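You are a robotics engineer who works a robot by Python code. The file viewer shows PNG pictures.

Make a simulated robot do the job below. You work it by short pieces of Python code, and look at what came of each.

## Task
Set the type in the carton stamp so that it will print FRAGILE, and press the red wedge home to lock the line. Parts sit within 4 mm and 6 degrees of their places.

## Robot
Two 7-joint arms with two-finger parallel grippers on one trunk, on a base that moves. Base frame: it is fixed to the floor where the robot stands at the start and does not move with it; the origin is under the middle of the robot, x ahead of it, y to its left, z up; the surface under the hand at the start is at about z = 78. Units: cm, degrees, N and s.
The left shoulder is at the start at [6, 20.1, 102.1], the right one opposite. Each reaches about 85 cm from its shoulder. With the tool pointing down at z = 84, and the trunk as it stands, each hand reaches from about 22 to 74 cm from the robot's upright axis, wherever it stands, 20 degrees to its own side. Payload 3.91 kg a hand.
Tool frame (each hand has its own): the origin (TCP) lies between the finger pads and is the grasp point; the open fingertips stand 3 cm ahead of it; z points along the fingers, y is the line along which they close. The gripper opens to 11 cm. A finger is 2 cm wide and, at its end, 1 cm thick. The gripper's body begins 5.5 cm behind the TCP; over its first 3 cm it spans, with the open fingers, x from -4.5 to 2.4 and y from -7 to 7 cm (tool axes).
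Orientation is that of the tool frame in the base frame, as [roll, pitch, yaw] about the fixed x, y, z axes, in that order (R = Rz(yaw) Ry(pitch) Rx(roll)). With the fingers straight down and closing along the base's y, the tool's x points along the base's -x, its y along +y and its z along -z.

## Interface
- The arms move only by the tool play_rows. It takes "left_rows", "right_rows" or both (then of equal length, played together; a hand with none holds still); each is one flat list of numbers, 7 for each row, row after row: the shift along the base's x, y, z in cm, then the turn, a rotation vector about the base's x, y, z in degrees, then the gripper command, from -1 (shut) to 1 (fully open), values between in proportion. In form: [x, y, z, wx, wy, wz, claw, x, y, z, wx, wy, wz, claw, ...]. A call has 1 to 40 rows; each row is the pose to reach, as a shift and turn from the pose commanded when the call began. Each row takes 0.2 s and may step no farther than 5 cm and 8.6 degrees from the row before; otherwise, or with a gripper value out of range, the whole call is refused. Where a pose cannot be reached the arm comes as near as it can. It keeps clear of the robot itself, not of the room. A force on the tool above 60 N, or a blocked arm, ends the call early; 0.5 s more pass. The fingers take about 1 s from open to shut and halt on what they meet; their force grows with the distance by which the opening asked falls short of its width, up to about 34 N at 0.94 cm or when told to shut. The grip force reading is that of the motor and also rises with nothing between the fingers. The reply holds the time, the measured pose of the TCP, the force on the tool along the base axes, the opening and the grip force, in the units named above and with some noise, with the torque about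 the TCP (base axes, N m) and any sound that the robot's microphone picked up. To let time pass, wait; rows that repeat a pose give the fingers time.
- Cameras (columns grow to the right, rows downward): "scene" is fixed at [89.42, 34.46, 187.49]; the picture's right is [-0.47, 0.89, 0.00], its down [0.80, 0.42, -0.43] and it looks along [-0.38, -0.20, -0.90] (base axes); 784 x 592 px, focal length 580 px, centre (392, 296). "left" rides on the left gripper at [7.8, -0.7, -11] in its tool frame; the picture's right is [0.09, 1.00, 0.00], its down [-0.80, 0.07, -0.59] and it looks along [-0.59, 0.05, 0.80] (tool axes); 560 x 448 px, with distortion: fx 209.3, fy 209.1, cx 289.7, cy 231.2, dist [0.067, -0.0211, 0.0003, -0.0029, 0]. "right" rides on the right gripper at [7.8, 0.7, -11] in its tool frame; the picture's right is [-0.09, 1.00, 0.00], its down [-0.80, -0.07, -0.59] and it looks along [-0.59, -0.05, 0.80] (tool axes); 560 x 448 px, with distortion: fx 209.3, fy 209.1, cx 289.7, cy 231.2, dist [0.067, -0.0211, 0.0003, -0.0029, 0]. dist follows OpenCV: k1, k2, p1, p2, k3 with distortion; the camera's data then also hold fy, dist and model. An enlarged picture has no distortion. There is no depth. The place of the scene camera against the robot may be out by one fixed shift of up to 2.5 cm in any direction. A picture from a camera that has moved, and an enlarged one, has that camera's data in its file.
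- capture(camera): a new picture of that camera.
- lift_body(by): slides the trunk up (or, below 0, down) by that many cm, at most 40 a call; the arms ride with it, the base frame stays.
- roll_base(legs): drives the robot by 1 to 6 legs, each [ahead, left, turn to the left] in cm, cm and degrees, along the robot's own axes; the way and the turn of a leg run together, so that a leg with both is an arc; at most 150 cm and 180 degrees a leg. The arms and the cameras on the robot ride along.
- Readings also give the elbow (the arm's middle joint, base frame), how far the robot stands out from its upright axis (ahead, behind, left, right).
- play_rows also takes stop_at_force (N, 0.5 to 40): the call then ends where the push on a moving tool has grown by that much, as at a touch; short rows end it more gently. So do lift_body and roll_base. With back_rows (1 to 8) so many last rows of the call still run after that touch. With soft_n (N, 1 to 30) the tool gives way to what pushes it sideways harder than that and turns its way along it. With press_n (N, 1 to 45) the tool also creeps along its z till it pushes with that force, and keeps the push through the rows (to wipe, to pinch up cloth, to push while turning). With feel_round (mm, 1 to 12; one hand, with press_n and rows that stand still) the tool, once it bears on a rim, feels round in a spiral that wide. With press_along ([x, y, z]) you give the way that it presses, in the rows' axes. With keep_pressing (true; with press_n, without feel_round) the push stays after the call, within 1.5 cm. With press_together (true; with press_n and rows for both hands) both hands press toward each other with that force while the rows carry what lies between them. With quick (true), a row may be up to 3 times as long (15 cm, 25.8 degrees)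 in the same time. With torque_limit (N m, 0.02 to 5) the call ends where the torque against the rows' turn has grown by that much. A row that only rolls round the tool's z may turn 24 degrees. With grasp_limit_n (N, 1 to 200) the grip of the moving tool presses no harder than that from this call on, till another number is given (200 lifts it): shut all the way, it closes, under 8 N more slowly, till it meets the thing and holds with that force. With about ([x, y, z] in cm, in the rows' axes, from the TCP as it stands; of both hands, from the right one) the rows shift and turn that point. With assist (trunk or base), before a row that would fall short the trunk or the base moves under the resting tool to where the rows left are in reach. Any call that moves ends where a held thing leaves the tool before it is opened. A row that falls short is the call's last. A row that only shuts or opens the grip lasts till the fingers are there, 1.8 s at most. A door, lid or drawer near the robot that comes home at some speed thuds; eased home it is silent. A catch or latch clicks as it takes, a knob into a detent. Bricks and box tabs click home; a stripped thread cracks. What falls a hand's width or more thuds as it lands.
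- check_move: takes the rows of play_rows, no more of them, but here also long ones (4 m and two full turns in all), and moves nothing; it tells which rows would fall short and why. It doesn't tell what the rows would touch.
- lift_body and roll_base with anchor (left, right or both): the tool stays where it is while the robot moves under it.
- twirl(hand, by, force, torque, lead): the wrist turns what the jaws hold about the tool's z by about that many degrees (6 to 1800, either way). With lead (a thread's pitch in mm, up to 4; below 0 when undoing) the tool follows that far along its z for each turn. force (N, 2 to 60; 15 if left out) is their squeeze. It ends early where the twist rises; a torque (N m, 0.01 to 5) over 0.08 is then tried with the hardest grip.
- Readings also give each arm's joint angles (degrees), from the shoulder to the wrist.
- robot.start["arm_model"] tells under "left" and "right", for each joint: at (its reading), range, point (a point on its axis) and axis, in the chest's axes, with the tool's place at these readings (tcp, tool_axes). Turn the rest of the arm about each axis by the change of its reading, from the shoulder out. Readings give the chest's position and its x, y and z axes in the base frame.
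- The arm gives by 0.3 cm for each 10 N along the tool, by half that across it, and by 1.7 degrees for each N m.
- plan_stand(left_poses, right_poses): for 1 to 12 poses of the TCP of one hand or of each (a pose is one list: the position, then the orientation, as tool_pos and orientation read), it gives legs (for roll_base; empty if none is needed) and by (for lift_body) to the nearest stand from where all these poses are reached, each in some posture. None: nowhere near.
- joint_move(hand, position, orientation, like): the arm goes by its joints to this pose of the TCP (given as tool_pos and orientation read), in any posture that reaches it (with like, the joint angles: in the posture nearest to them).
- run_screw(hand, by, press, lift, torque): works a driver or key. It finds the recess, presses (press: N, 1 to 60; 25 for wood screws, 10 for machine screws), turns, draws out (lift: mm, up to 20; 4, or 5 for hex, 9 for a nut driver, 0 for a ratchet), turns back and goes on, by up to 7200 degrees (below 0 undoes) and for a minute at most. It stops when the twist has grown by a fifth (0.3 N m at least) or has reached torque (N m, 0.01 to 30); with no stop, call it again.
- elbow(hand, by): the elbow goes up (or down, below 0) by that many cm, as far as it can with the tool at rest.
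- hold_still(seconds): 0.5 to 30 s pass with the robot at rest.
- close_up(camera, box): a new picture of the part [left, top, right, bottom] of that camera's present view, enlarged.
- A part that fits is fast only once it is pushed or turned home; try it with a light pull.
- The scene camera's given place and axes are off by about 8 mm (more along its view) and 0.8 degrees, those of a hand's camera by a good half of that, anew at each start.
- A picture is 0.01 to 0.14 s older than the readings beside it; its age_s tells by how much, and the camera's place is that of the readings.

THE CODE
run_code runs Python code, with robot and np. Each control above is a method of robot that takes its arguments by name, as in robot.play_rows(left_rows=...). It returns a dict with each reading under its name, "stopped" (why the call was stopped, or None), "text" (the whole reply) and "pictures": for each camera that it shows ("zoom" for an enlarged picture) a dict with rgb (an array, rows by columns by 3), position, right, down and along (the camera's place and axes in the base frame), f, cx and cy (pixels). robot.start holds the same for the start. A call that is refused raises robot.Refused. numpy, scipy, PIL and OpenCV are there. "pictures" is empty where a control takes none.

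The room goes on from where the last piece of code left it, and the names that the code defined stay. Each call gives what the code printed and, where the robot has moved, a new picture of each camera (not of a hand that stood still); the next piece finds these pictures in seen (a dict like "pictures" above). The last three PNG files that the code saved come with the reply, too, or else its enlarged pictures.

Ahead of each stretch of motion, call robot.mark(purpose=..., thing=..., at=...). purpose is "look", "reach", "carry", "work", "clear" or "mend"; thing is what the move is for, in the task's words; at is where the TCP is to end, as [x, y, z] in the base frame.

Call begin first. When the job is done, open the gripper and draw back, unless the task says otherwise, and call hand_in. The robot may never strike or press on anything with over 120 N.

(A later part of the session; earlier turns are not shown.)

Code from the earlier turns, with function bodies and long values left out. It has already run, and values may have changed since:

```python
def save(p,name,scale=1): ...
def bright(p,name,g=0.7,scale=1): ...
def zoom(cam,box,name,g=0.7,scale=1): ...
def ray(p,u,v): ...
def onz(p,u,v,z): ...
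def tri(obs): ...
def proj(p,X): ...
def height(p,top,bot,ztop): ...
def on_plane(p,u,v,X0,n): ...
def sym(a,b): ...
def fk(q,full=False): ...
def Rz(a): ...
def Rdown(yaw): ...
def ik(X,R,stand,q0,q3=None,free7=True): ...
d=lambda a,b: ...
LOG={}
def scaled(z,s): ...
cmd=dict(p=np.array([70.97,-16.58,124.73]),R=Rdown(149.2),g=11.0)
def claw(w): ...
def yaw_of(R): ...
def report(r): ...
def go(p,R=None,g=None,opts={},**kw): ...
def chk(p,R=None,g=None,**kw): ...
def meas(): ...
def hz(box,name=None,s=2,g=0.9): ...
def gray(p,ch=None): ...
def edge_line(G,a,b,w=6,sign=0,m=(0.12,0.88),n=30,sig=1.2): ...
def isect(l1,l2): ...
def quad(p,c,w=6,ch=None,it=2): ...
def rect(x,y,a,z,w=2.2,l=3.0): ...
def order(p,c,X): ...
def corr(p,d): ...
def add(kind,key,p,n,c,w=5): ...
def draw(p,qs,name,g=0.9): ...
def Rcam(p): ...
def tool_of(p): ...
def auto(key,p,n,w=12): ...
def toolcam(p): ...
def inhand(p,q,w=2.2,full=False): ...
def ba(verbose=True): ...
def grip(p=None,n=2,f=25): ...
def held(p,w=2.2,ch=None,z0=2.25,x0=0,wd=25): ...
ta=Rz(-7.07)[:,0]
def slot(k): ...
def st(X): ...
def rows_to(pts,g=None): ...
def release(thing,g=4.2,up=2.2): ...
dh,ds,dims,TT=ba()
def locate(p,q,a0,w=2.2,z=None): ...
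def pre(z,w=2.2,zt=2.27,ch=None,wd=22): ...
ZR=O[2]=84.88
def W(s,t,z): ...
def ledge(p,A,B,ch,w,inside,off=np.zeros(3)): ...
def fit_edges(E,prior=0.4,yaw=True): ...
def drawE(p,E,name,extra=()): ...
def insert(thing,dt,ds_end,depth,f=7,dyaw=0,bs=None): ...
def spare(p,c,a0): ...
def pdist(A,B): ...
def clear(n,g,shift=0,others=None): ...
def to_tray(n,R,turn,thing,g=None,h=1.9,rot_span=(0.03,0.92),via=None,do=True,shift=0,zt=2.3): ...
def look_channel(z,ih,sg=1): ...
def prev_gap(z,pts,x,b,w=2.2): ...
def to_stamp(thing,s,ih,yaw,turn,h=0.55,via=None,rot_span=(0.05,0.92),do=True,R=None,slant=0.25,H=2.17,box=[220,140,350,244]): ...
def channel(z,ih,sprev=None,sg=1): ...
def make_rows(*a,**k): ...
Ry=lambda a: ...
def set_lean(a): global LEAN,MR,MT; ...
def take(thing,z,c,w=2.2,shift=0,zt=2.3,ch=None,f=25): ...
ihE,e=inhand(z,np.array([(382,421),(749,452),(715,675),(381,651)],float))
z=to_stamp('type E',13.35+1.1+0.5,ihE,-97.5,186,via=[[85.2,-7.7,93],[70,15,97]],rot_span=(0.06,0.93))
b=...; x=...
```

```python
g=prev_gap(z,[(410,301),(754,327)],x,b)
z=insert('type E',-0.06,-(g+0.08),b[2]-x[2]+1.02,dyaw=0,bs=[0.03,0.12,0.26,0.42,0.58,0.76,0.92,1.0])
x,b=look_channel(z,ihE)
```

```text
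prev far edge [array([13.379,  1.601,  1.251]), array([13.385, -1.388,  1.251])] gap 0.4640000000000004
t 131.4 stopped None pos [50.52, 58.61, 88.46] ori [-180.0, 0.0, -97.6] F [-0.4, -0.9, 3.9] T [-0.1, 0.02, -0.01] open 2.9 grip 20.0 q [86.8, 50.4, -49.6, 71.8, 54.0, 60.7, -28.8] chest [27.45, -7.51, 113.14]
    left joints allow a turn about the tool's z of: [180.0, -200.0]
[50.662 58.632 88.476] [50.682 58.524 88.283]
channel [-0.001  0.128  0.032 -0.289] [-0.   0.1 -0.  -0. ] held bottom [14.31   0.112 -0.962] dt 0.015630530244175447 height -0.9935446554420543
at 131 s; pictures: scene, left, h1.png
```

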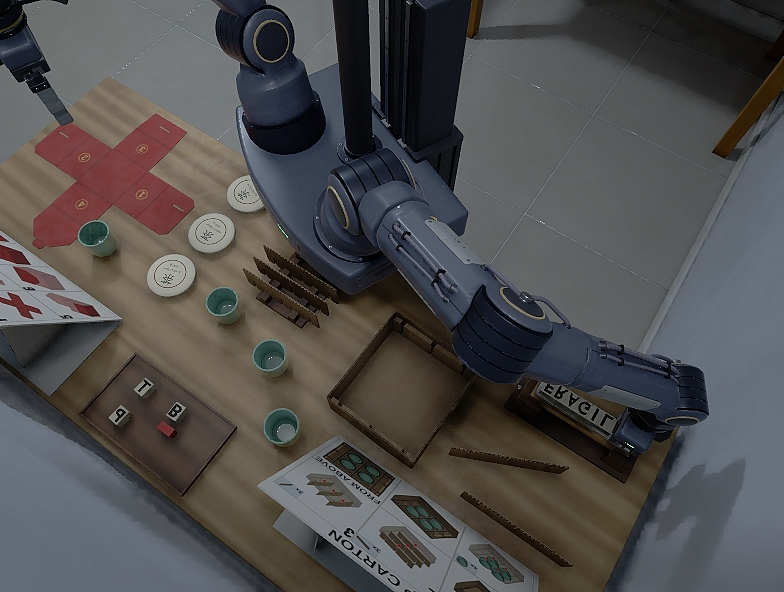

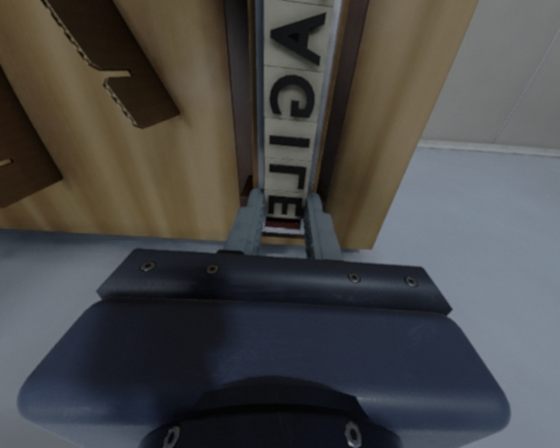

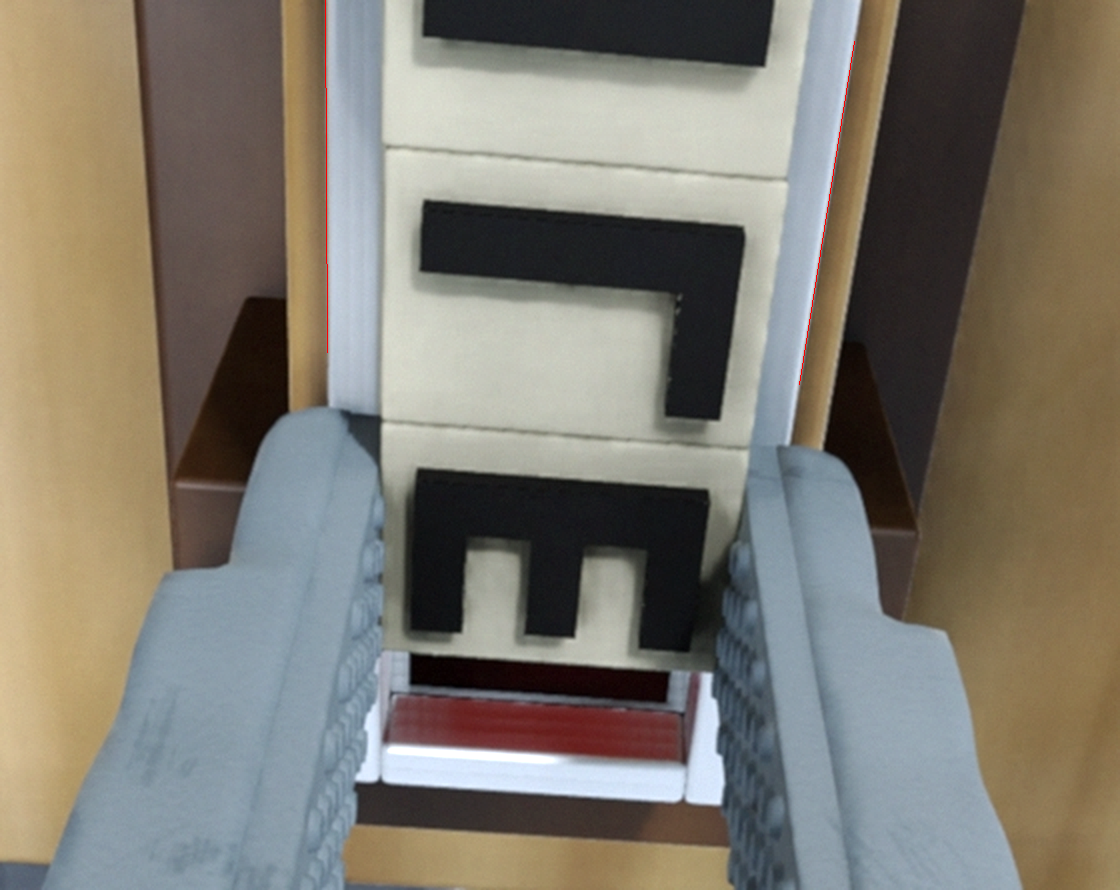

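```python
c=corr(z,dh);zr=ZR+x[2]
print('E far',st(onz(c,548,663,zr+1.2)),'L/E',st(onz(c,565,435,zr+1.2)),'I/L',st(onz(c,585,163,zr+1.2)))
print('end wall base',st(onz(c,535,702,zr-1)),st(onz(c,392,693,zr-1)),st(onz(c,685,712,zr-1)),'top inner',st(onz(c,533,755,zr-0.03)),'outer',st(onz(c,533,793,zr-0.03)),'red far',st(onz(c,538,692,zr-1)))
cE=corr(LOG['end'],dh);xe,sG=LOG['end_info'];zr2=ZR+xe[2]
print('from the other side: G far',sG,'wall inner',st(onz(cE,540,345,zr2-0.03)),'outer',st(onz(cE,548,249,zr2-0.03)),'red',st(onz(cE,538,353,zr2-1)),st(onz(cE,520,580,zr2-1)),st(onz(cE,332,561,zr2-1)),st(onz(cE,707,598,zr2-1)),'rib end',st(onz(cE,615,629,zr2-.7)))
zL=hz([200,0,380,250],'h1.png',g=1.0)
```

```text
E far [15.399  0.123  1.232] L/E [13.183  0.121  1.232] I/L [10.972  0.121  1.232]
end wall base [17.322  0.187 -0.968] [17.324  1.683 -0.968] [17.327 -1.395 -0.968] top inner [17.306  0.182  0.002] outer [17.784  0.155  0.002] red far [17.194  0.163 -0.968]
from the other side: G far 8.3475 wall inner [16.9    0.066 -0.096] outer [17.414  0.069 -0.096] red [16.771  0.078 -1.066] [15.374  0.077 -1.066] [15.385 -1.27  -1.066] [15.368  1.429 -1.066] rib end [15.166  0.773 -0.766]
at 131 s; pictures: h1.png
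```

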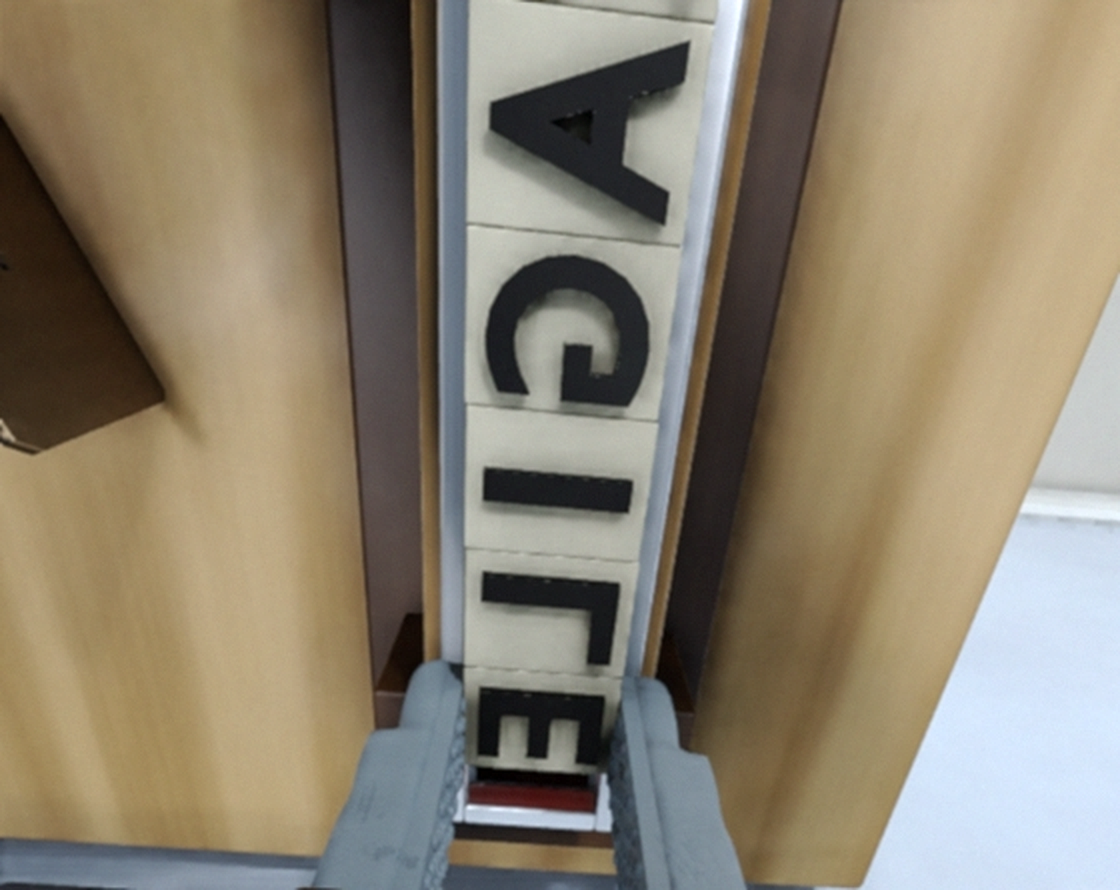

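```python
r=release('type E')
OFFT=np.array([0,-0.1,-0.25])
z=to_tray('W',174.35,-88,'red wedge',via=[[52,55,96],[70,15,97]],rot_span=(0.03,0.85),shift=-0.35)
zz=zoom('scene',[520,365,650,463],'h3.png')
```

```text
t 133.1 stopped None pos [50.78, 58.74, 90.69] ori [179.9, -0.1, -97.5] F [0.2, -0.3, 0.6] T [0.01, 0.02, 0.0] open 4.19 grip 0.0 q [85.5, 48.9, -52.3, 71.9, 53.7, 63.4, -28.4] chest [27.46, -7.5, 113.15]
    left joints allow a turn about the tool's z of: [180.0, -200.0]
23 rows: every row is in reach
t 138.8 stopped None pos [86.49, -13.68, 84.49] ori [179.8, -0.2, 174.4] F [-1.1, 0.4, 0.4] T [0.01, -0.02, 0.0] open 4.19 grip 0.1 q [-16.1, 66.0, -41.2, 82.6, 27.0, 40.2, 1.1] chest [27.48, -7.69, 113.06]
    left joints allow a turn about the tool's z of: [230.0, -190.0]
[ 86.601 -13.683  84.319] [ 86.489 -13.936  84.28 ]
at 139 s; pictures: scene, left, h1.png, h3.png
```

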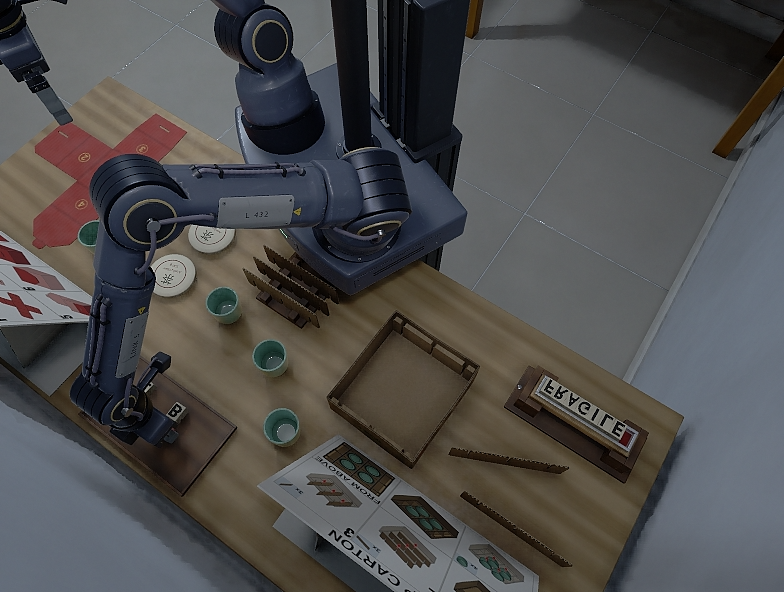

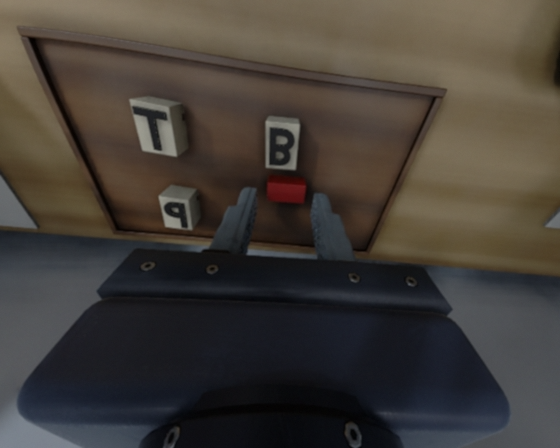

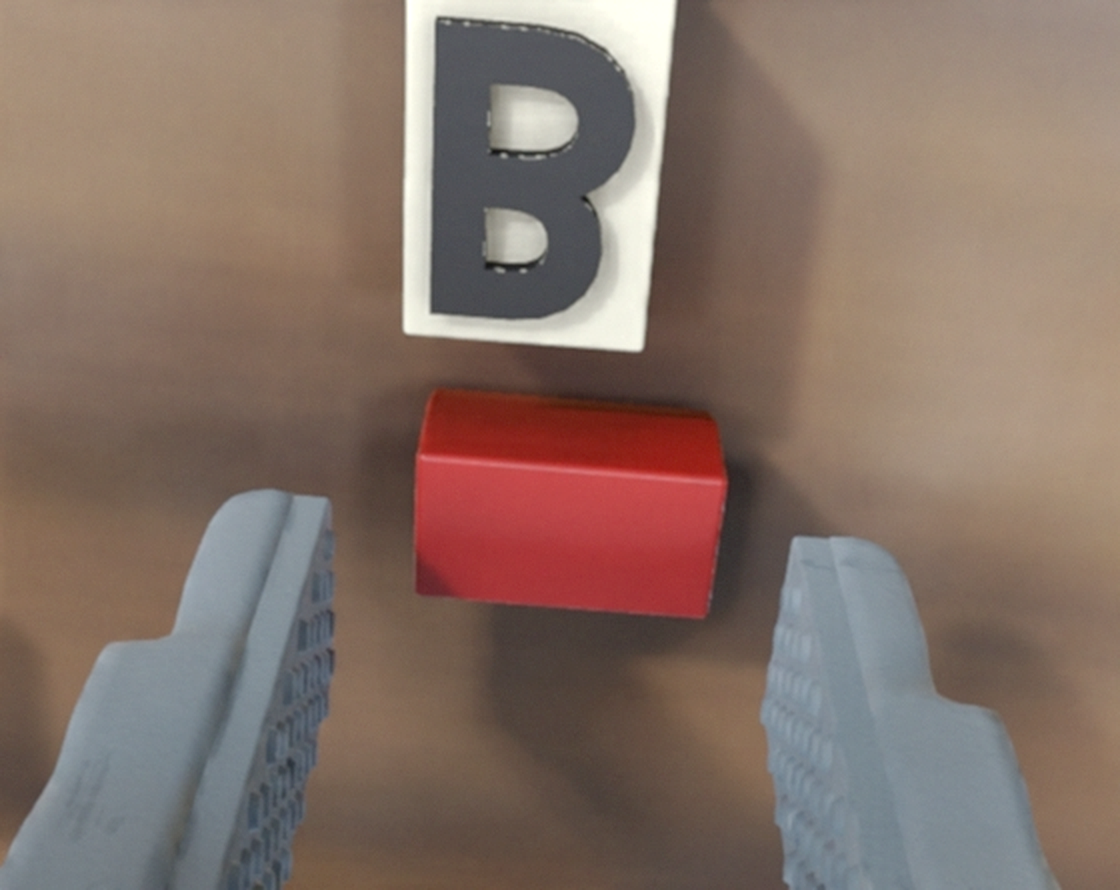

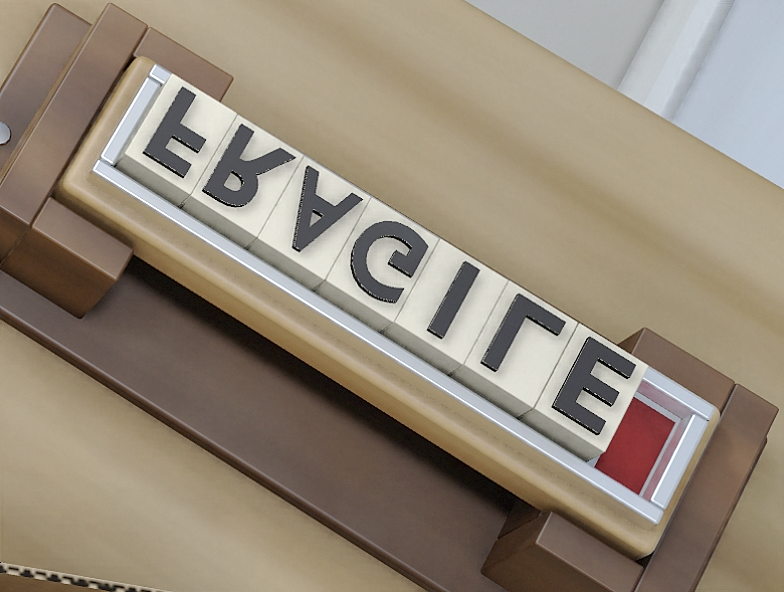

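```python
c0=np.array([(417,455),(727,480),(707,618),(415,594)],float)
for w in (1.5,1.55,1.6): print(w,inhand(z,c0,w),inhand(z,quad(z,c0,3,[1,-0.3,0]),w))
print('B',locate(z,c0,-95.6,1.6))
z=take('red wedge',z,c0,w=1.6,shift=-0.25,zt=2.25,ch=[1,-0.3,0],f=200)
```

```text
1.5 (array([0.243, 0.076, 4.091, 0.086]), 1.35) (array([0.342, 0.068, 3.899, 0.137]), 2.05)
1.55 (array([0.198, 0.078, 4.179, 0.079]), 1.91) (array([0.298, 0.07 , 3.984, 0.134]), 0.35)
1.6 (array([0.15 , 0.08 , 4.272, 0.073]), 3.89) (array([0.251, 0.072, 4.075, 0.13 ]), 2.03)
B (array([ 86.441, -13.578, -95.671,  80.04 ]), 4.1)
in hand [0.252 0.072 4.074 0.141] 2.01
t 141.1 stopped None pos [86.39, -13.63, 82.69] ori [-179.6, -0.2, 174.5] F [1.1, 0.2, 0.0] T [-0.01, 0.02, -0.04] open 2.89 grip 34.5 q [-14.5, 67.5, -39.8, 82.3, 27.5, 38.1, 0.4] chest [27.49, -7.69, 113.06]
    left joints allow a turn about the tool's z of: [230.0, -190.0]
[ 86.527 -13.582  82.639] [ 86.494 -13.864  82.456]
at 141 s; pictures: scene, left, h1.png
```

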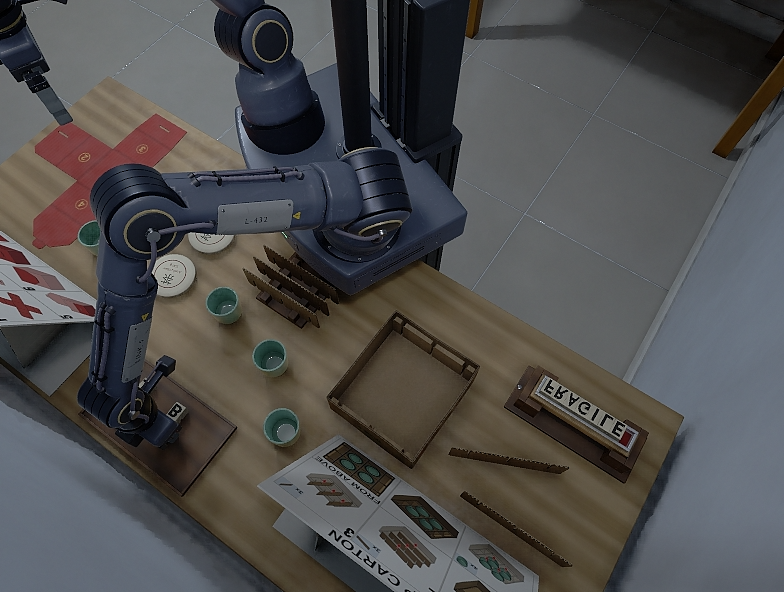

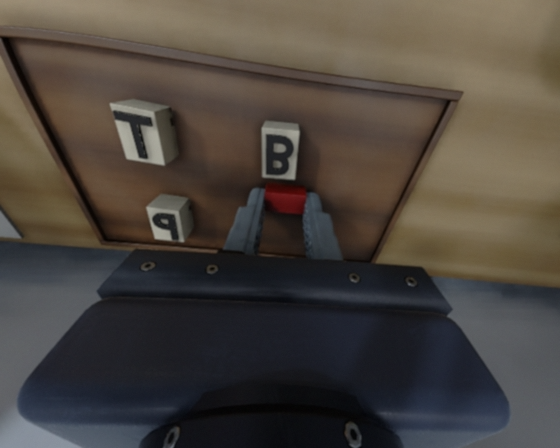

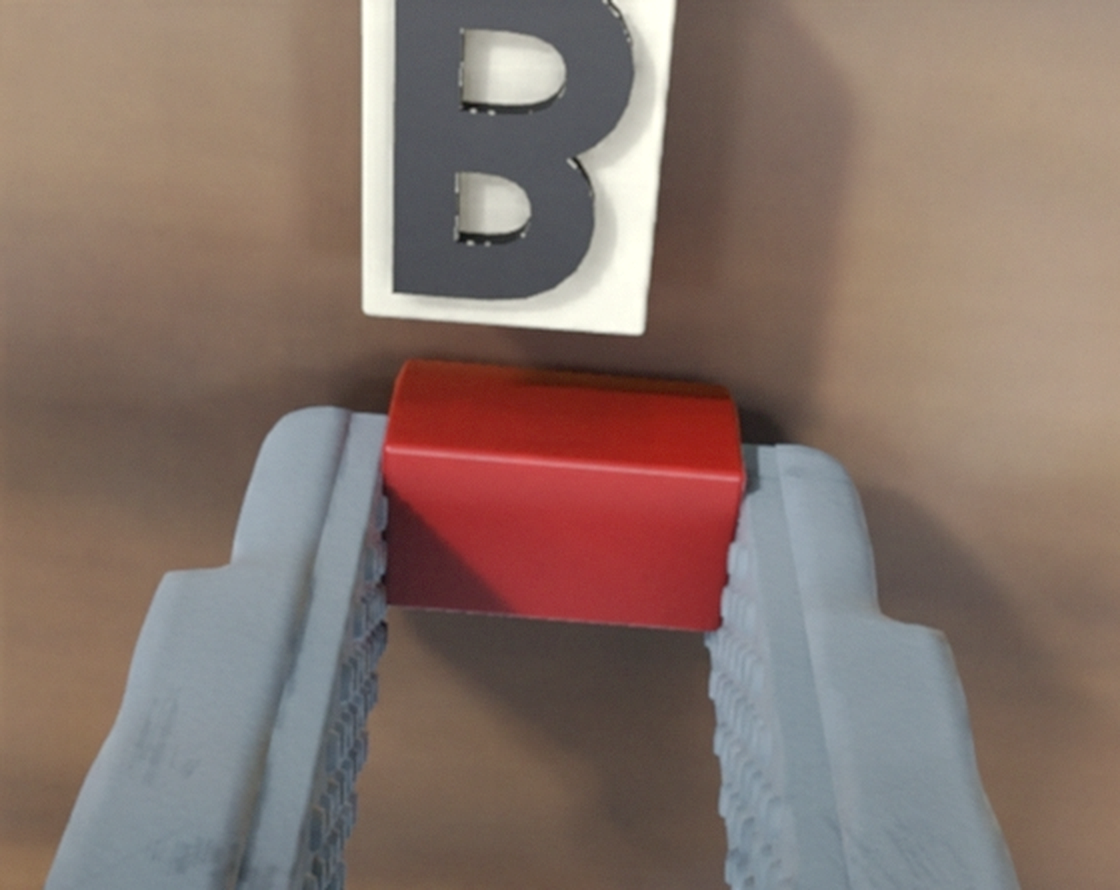

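```python
ihW,e=inhand(z,np.array([(384,447),(745,477),(721,631),(383,604)],float),1.55);print(ihW,e)
OFFS=np.array([0.12,-0.22,-0.18])
z=to_stamp('red wedge',16.7,ihW,-97.45,88,via=[[86.3,-13.6,93],[70,15,97]],rot_span=(0.06,0.9),slant=0.15)
if z: x,b=look_channel(z,ihW)
```

```text
[0.16  0.021 2.55  0.24 ] 1.87
28 every row is in reach
t 147.4 stopped None pos [50.87, 61.1, 90.12] ori [-180.0, -0.2, -97.4] F [-0.3, -1.1, 0.0] T [0.0, 0.02, -0.02] open 2.89 grip 33.5 q [89.1, 51.8, -50.4, 64.4, 53.2, 65.6, -25.4] chest [27.28, -7.38, 113.18]
    left joints allow a turn about the tool's z of: [180.0, -200.0]
[50.96  61.029 90.09 ] [50.977 60.822 89.97 ]
channel [-0.001  0.115  0.018 -0.278] [-0.1  0.1  0.  -0. ] held bottom [16.69   0.108  0.49 ] dt 0.007024424765161935 height 0.4716209051797683
at 147 s; pictures: scene, left, h1.png
```

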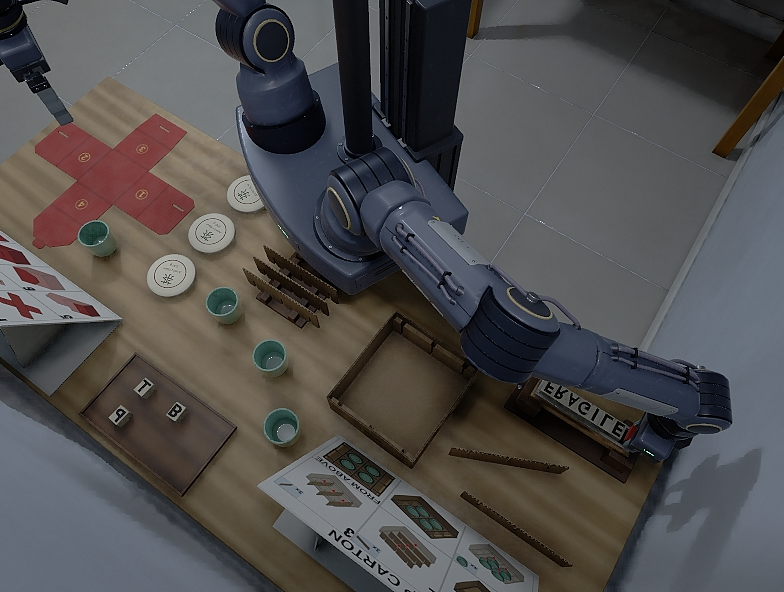

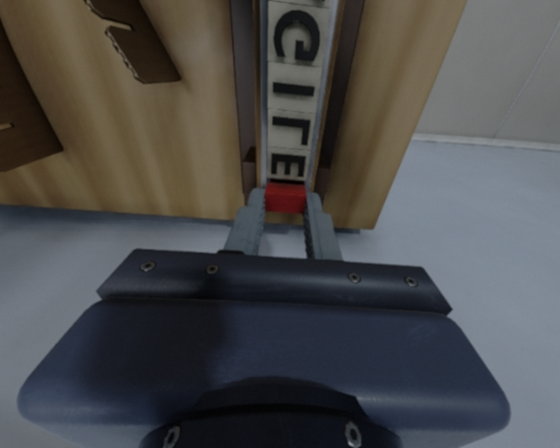

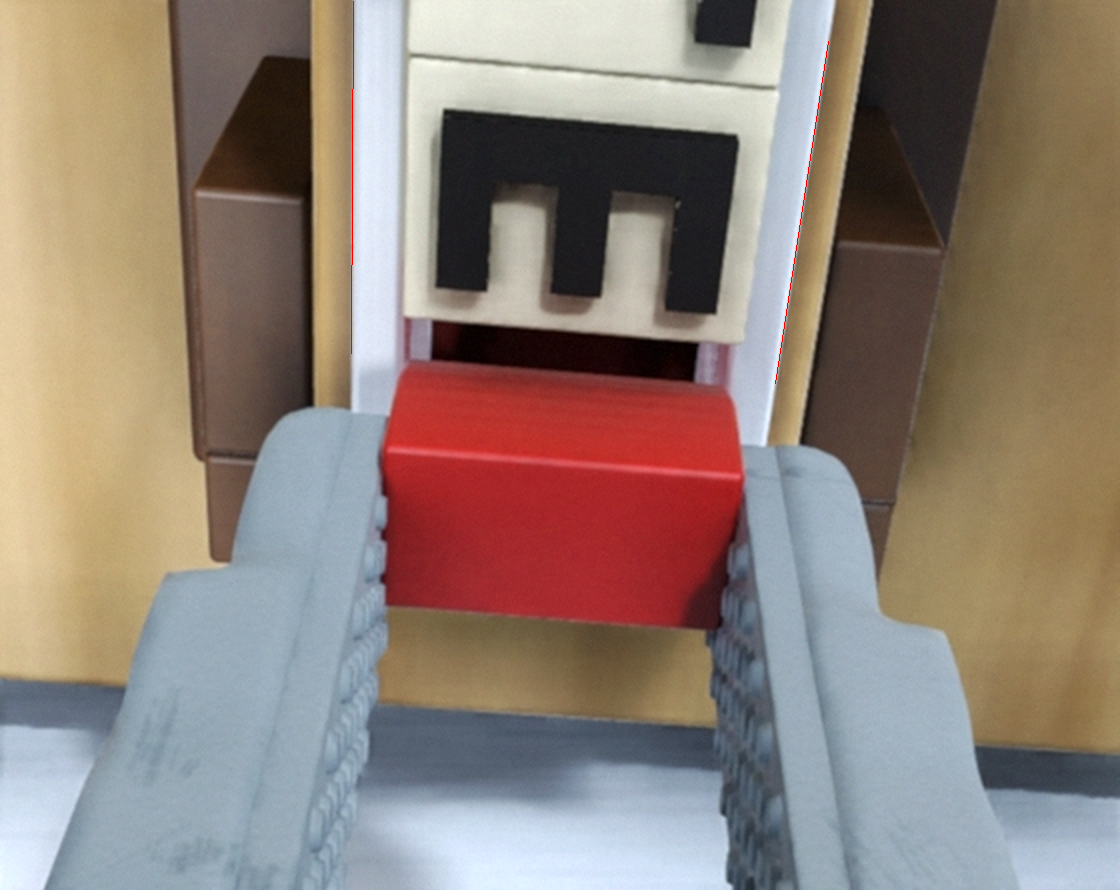

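```python
g=prev_gap(z,[(403,316),(742,344)],x,b,1.55)
z=insert('red wedge',0.02,-(g-0.27),b[2]-x[2]+1.05,f=10,bs=[0.3,0.65,0.9,1,1,1,1,1.0])
x,b=look_channel(z,ihW)
```

```text
prev far edge [array([15.361,  1.594,  1.218]), array([15.375, -1.399,  1.218])] gap 0.5470000000000006
t 149.4 stopped None pos [50.85, 60.78, 88.75] ori [-180.0, -0.1, -97.4] F [-0.5, 2.0, 0.0] T [0.06, 0.06, -0.01] open 2.89 grip 34.3 q [88.5, 53.2, -50.8, 65.3, 54.9, 64.3, -26.3] chest [27.27, -7.38, 113.13]
    left joints allow a turn about the tool's z of: [180.0, -200.0]
[51.098 60.682 88.706] [50.963 60.545 88.448]
channel [-0.002  0.22   0.081 -0.504] [ 0.1 -0.  -0.1  0.1] held bottom [16.368  0.281 -0.894] dt -0.06052893629776493 height -0.9749315643025018
at 149 s; pictures: scene, left, h1.png
```

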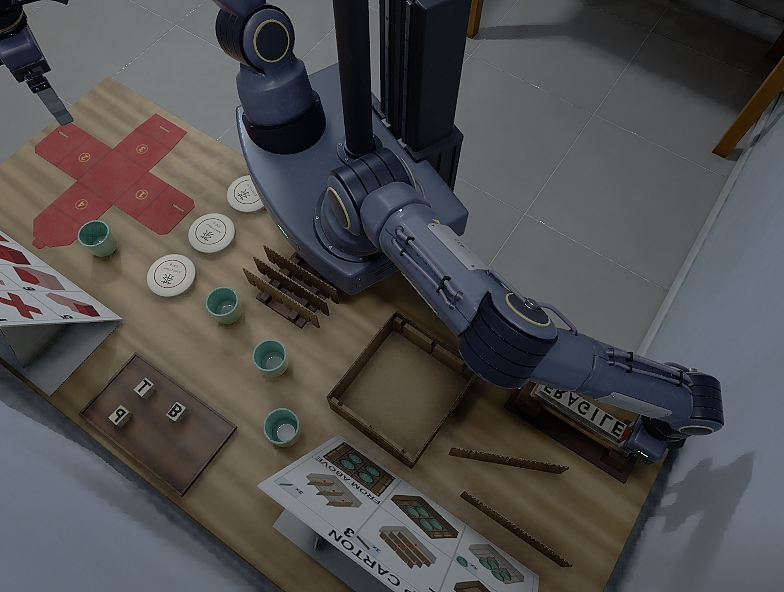

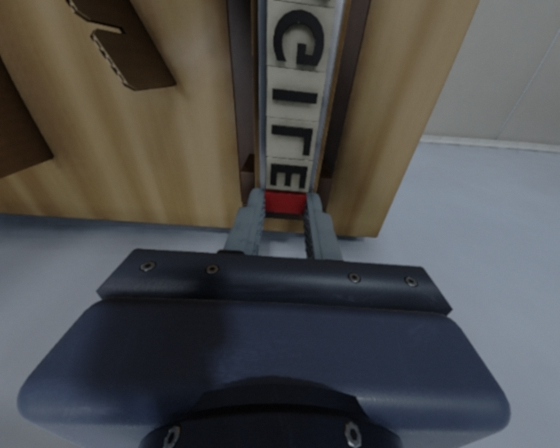

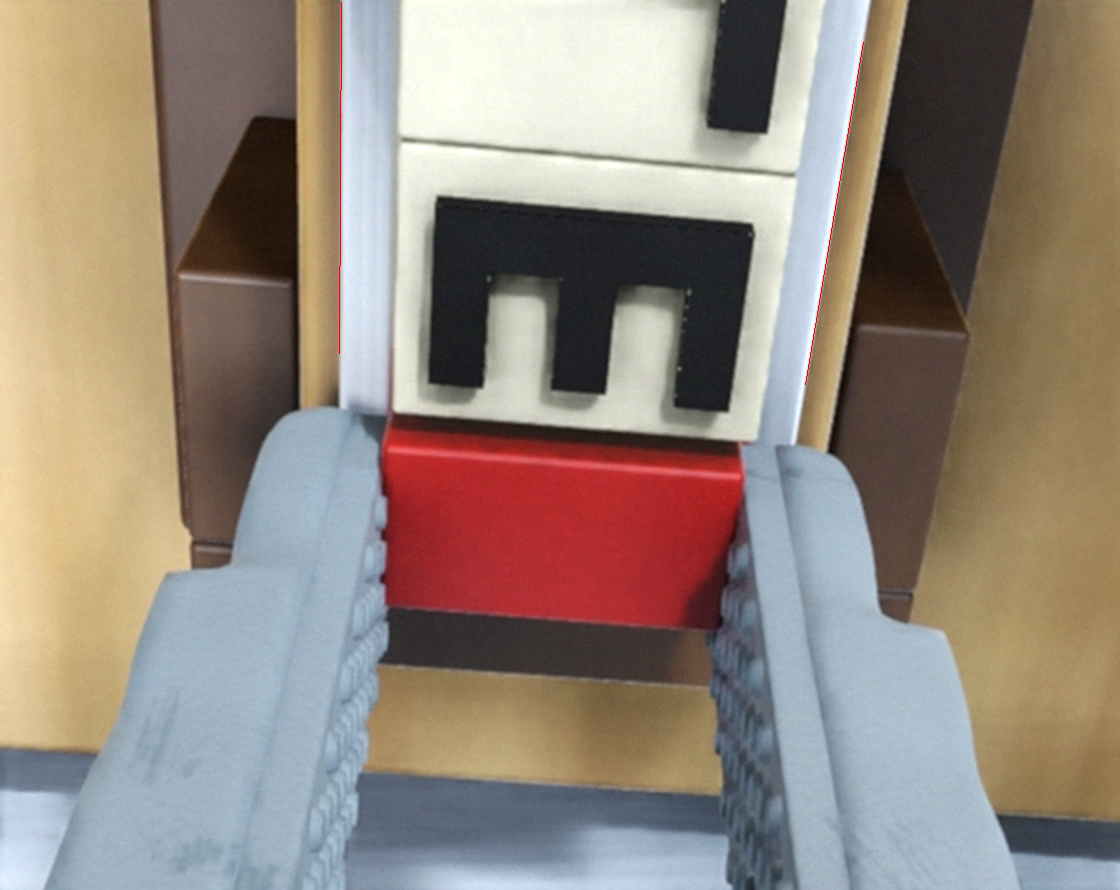

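```python
robot.mark(purpose='work',thing='red wedge',at=[float(v) for v in cmd['p']+[0,0,-0.15]])
r=robot.play_rows(left_rows=rows_to([[0,0,0]]*8),press_n=25);report(r)
z=LOG['W_press']=hz([220,140,350,244],'h1.png',g=1.0);print(tool_of(z)[0])
x,b=look_channel(z,ihW)
```

```text
t 151.1 stopped None pos [50.88, 60.74, 88.61] ori [-179.8, 0.0, -97.4] F [-0.3, 0.1, 24.4] T [-0.24, -0.05, -0.01] open 2.89 grip 34.1 q [89.1, 53.7, -50.4, 64.4, 55.0, 64.5, -26.1] chest [27.29, -7.67, 113.03]
    left_mean force: [-0.09, 0.34, 20.08]
    left joints allow a turn about the tool's z of: [180.0, -200.0]
    heard: snap
[51.005 60.841 88.515]
channel [-0.001  0.176  0.001 -0.474] [-0.1  0.1  0.  -0. ] held bottom [16.518  0.189 -1.085] dt -0.013463339718676304 height -1.0860254277049721
at 151 s; pictures: scene, h1.png
```

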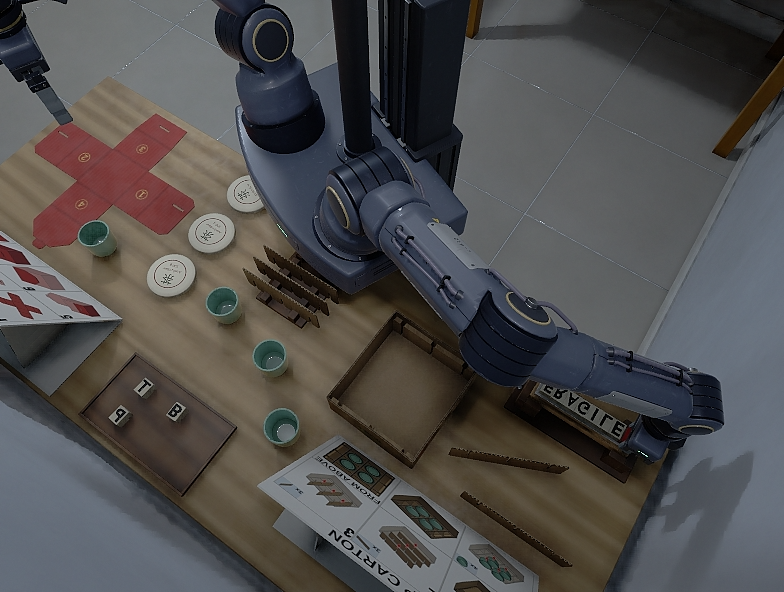

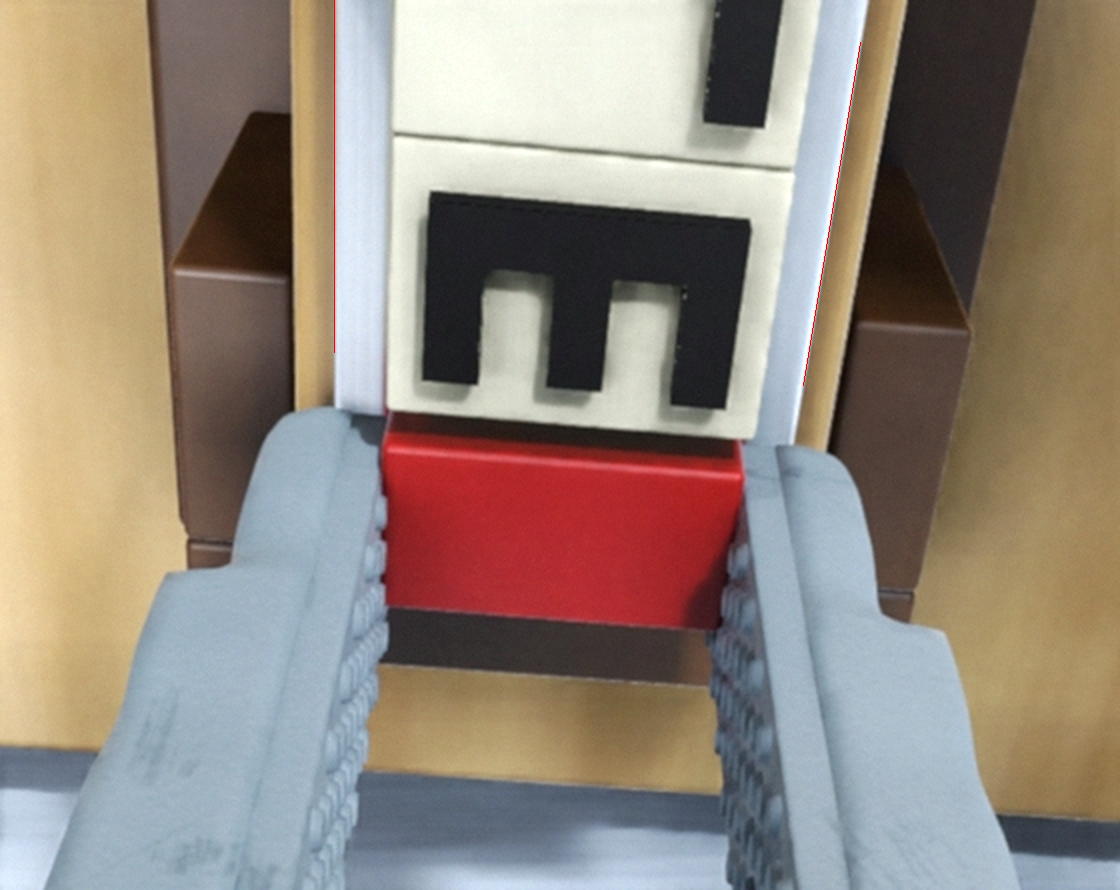

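```python
cmd['p']=cmd['p']+[0,0,-0.1]
robot.mark(purpose='work',thing='red wedge',at=[float(v) for v in cmd['p']+[0,0,0.33]])
r=robot.play_rows(left_rows=rows_to([[0,0,0.12],[0,0,0.25],[0,0,0.33],[0,0,0.33],[0,0,0.33]]));report(r);cmd['p']=cmd['p']+[0,0,0.33]
z=LOG['W_pull']=hz([220,140,350,244],'h1.png',g=1.0);print(tool_of(z)[0])
x,b=look_channel(z,ihW)
```

```text
t 152.2 stopped None pos [50.88, 60.74, 88.61] ori [-179.8, -0.1, -97.4] F [-2.3, -0.1, 16.3] T [-0.1, -0.08, -0.01] open 2.89 grip 34.2 q [89.0, 53.6, -50.4, 64.5, 54.9, 64.4, -26.1] chest [27.32, -7.54, 113.06]
    left_mean force: [-1.56, -0.91, 15.67]
    left joints allow a turn about the tool's z of: [180.0, -200.0]
[51.013 60.842 88.518]
channel [-0.001  0.177  0.004 -0.507] [-0.1  0.1  0.1 -0.1] held bottom [16.518  0.193 -1.082] dt -0.0157795850361854 height -1.0864462183905388
at 152 s; pictures: scene, h1.png
```

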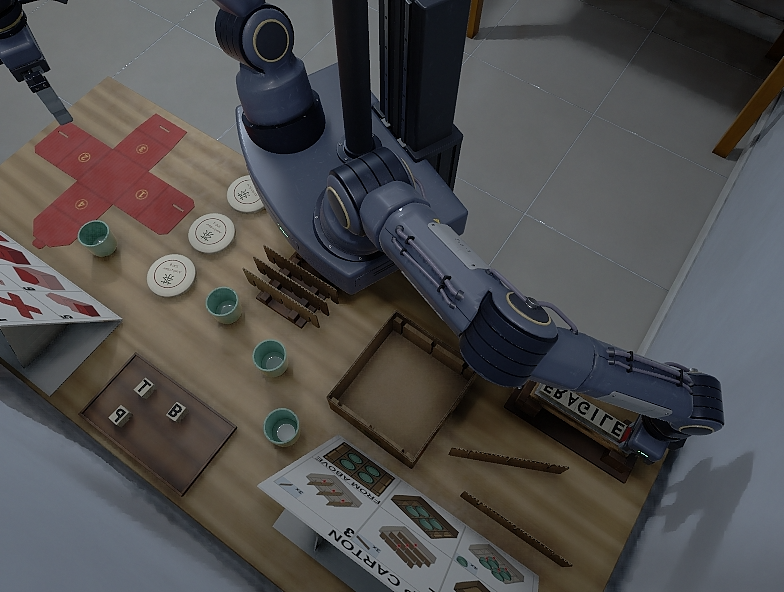

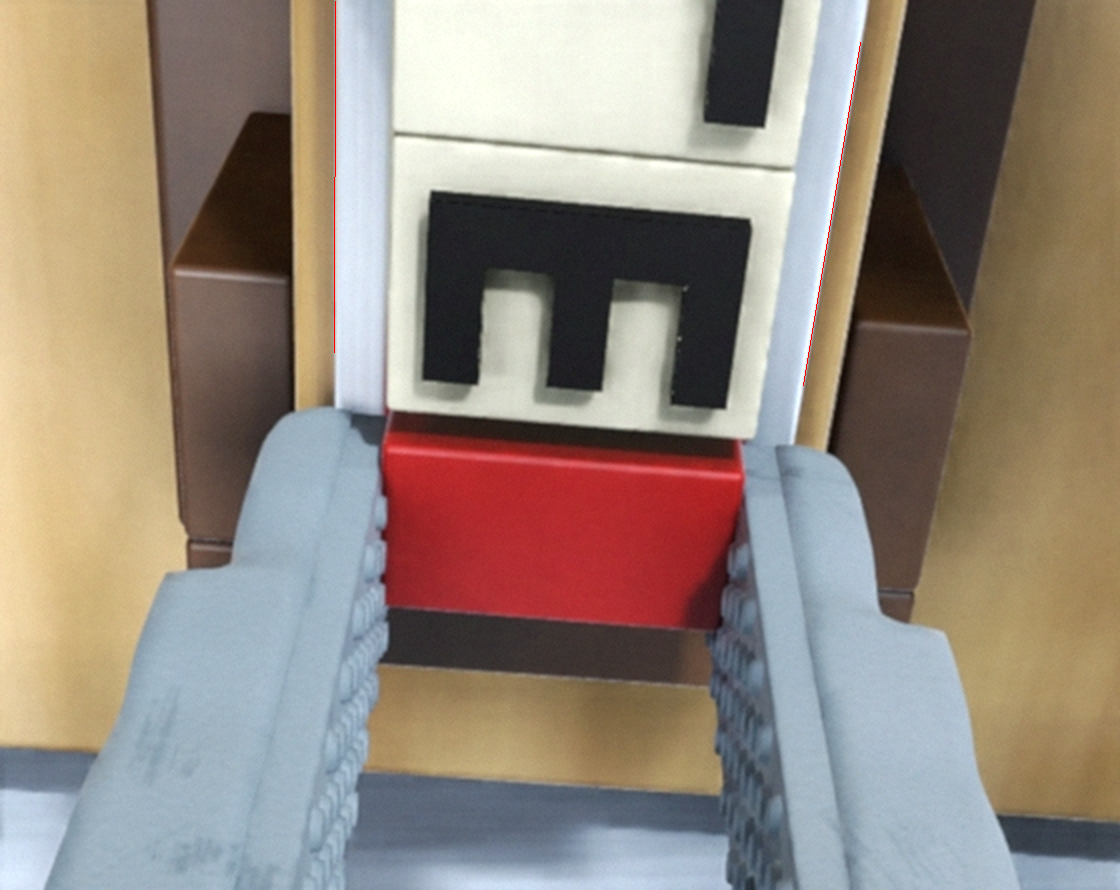

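```python
cmd['p']=np.array([50.963,60.545,87.72])
robot.mark(purpose='work',thing='red wedge',at=[50.95,60.75,88.85])
r=robot.play_rows(left_rows=rows_to([[0,0,0.3],[0,0,0.6],[0,0,0.78],[0,0,0.88],[0,0,0.88],[0,0,0.88]]));report(r);cmd['p']=cmd['p']+[0,0,0.88]
z=LOG['W_pull2']=hz([220,140,350,244],'h1.png',g=1.0);print(tool_of(z)[0])
x,b=look_channel(z,ihW)
```

```text
t 153.7 stopped None pos [50.94, 60.72, 88.8] ori [-180.0, -0.2, -97.4] F [-0.3, 0.9, 0.5] T [0.03, 0.01, 0.03] open 2.89 grip 34.1 q [88.7, 53.1, -50.5, 65.1, 54.6, 64.2, -26.0] chest [27.23, -7.46, 113.1]
    left_mean force: [-0.39, 0.82, 0.9]
    left joints allow a turn about the tool's z of: [180.0, -200.0]
    heard: pop
[51.004 60.615 88.574]
channel [-0.001  0.139 -0.041 -0.619] [-0.1  0.1 -0.   0. ] held bottom [16.285  0.199 -1.026] dt -0.059924512092723675 height -0.9848563890033625
at 154 s; pictures: scene, h1.png
```

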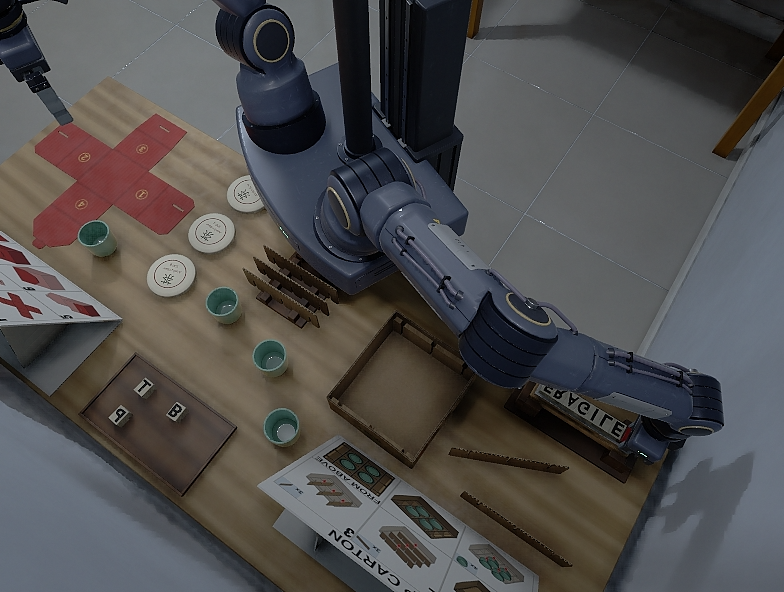

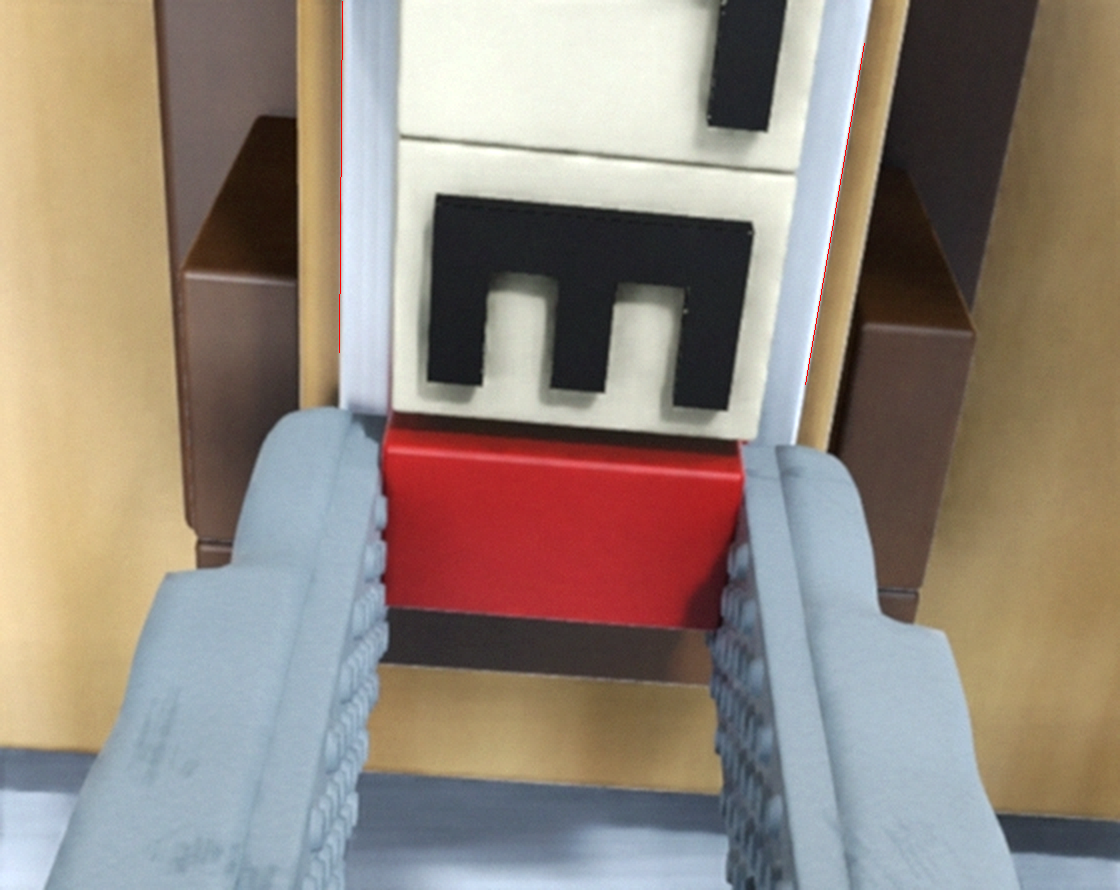

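```python
robot.mark(purpose='mend',thing='red wedge',at=[float(v) for v in cmd['p']+[0,0,1.7]])
pts=[ta*-0.02+[0,0,d] for d in (0.3,0.85,1.4,1.7)]
r=robot.play_rows(left_rows=rows_to(pts),stop_at_force=8);report(r);cmd['p']=cmd['p']+pts[-1]
z=LOG['W_up']=hz([220,140,350,244],'h1.png',g=1.0);print(tool_of(z)[0])
x,b=look_channel(z,ihW)
```

```text
t 155.1 stopped None pos [50.91, 60.8, 90.23] ori [-180.0, -0.2, -97.4] F [0.3, 0.6, 0.0] T [-0.01, -0.01, 0.0] open 2.89 grip 33.8 q [88.5, 51.6, -51.0, 65.2, 53.6, 65.6, -25.7] chest [27.24, -7.45, 113.1]
    left joints allow a turn about the tool's z of: [180.0, -200.0]
[51.041 60.824 90.142]
channel [-0.002  0.165  0.007 -0.724] [-0.1  0.2  0.1 -0.1] held bottom [16.499  0.214  0.543] dt -0.04863111535877718 height 0.5363121143419238
at 155 s; pictures: scene, left, h1.png
```

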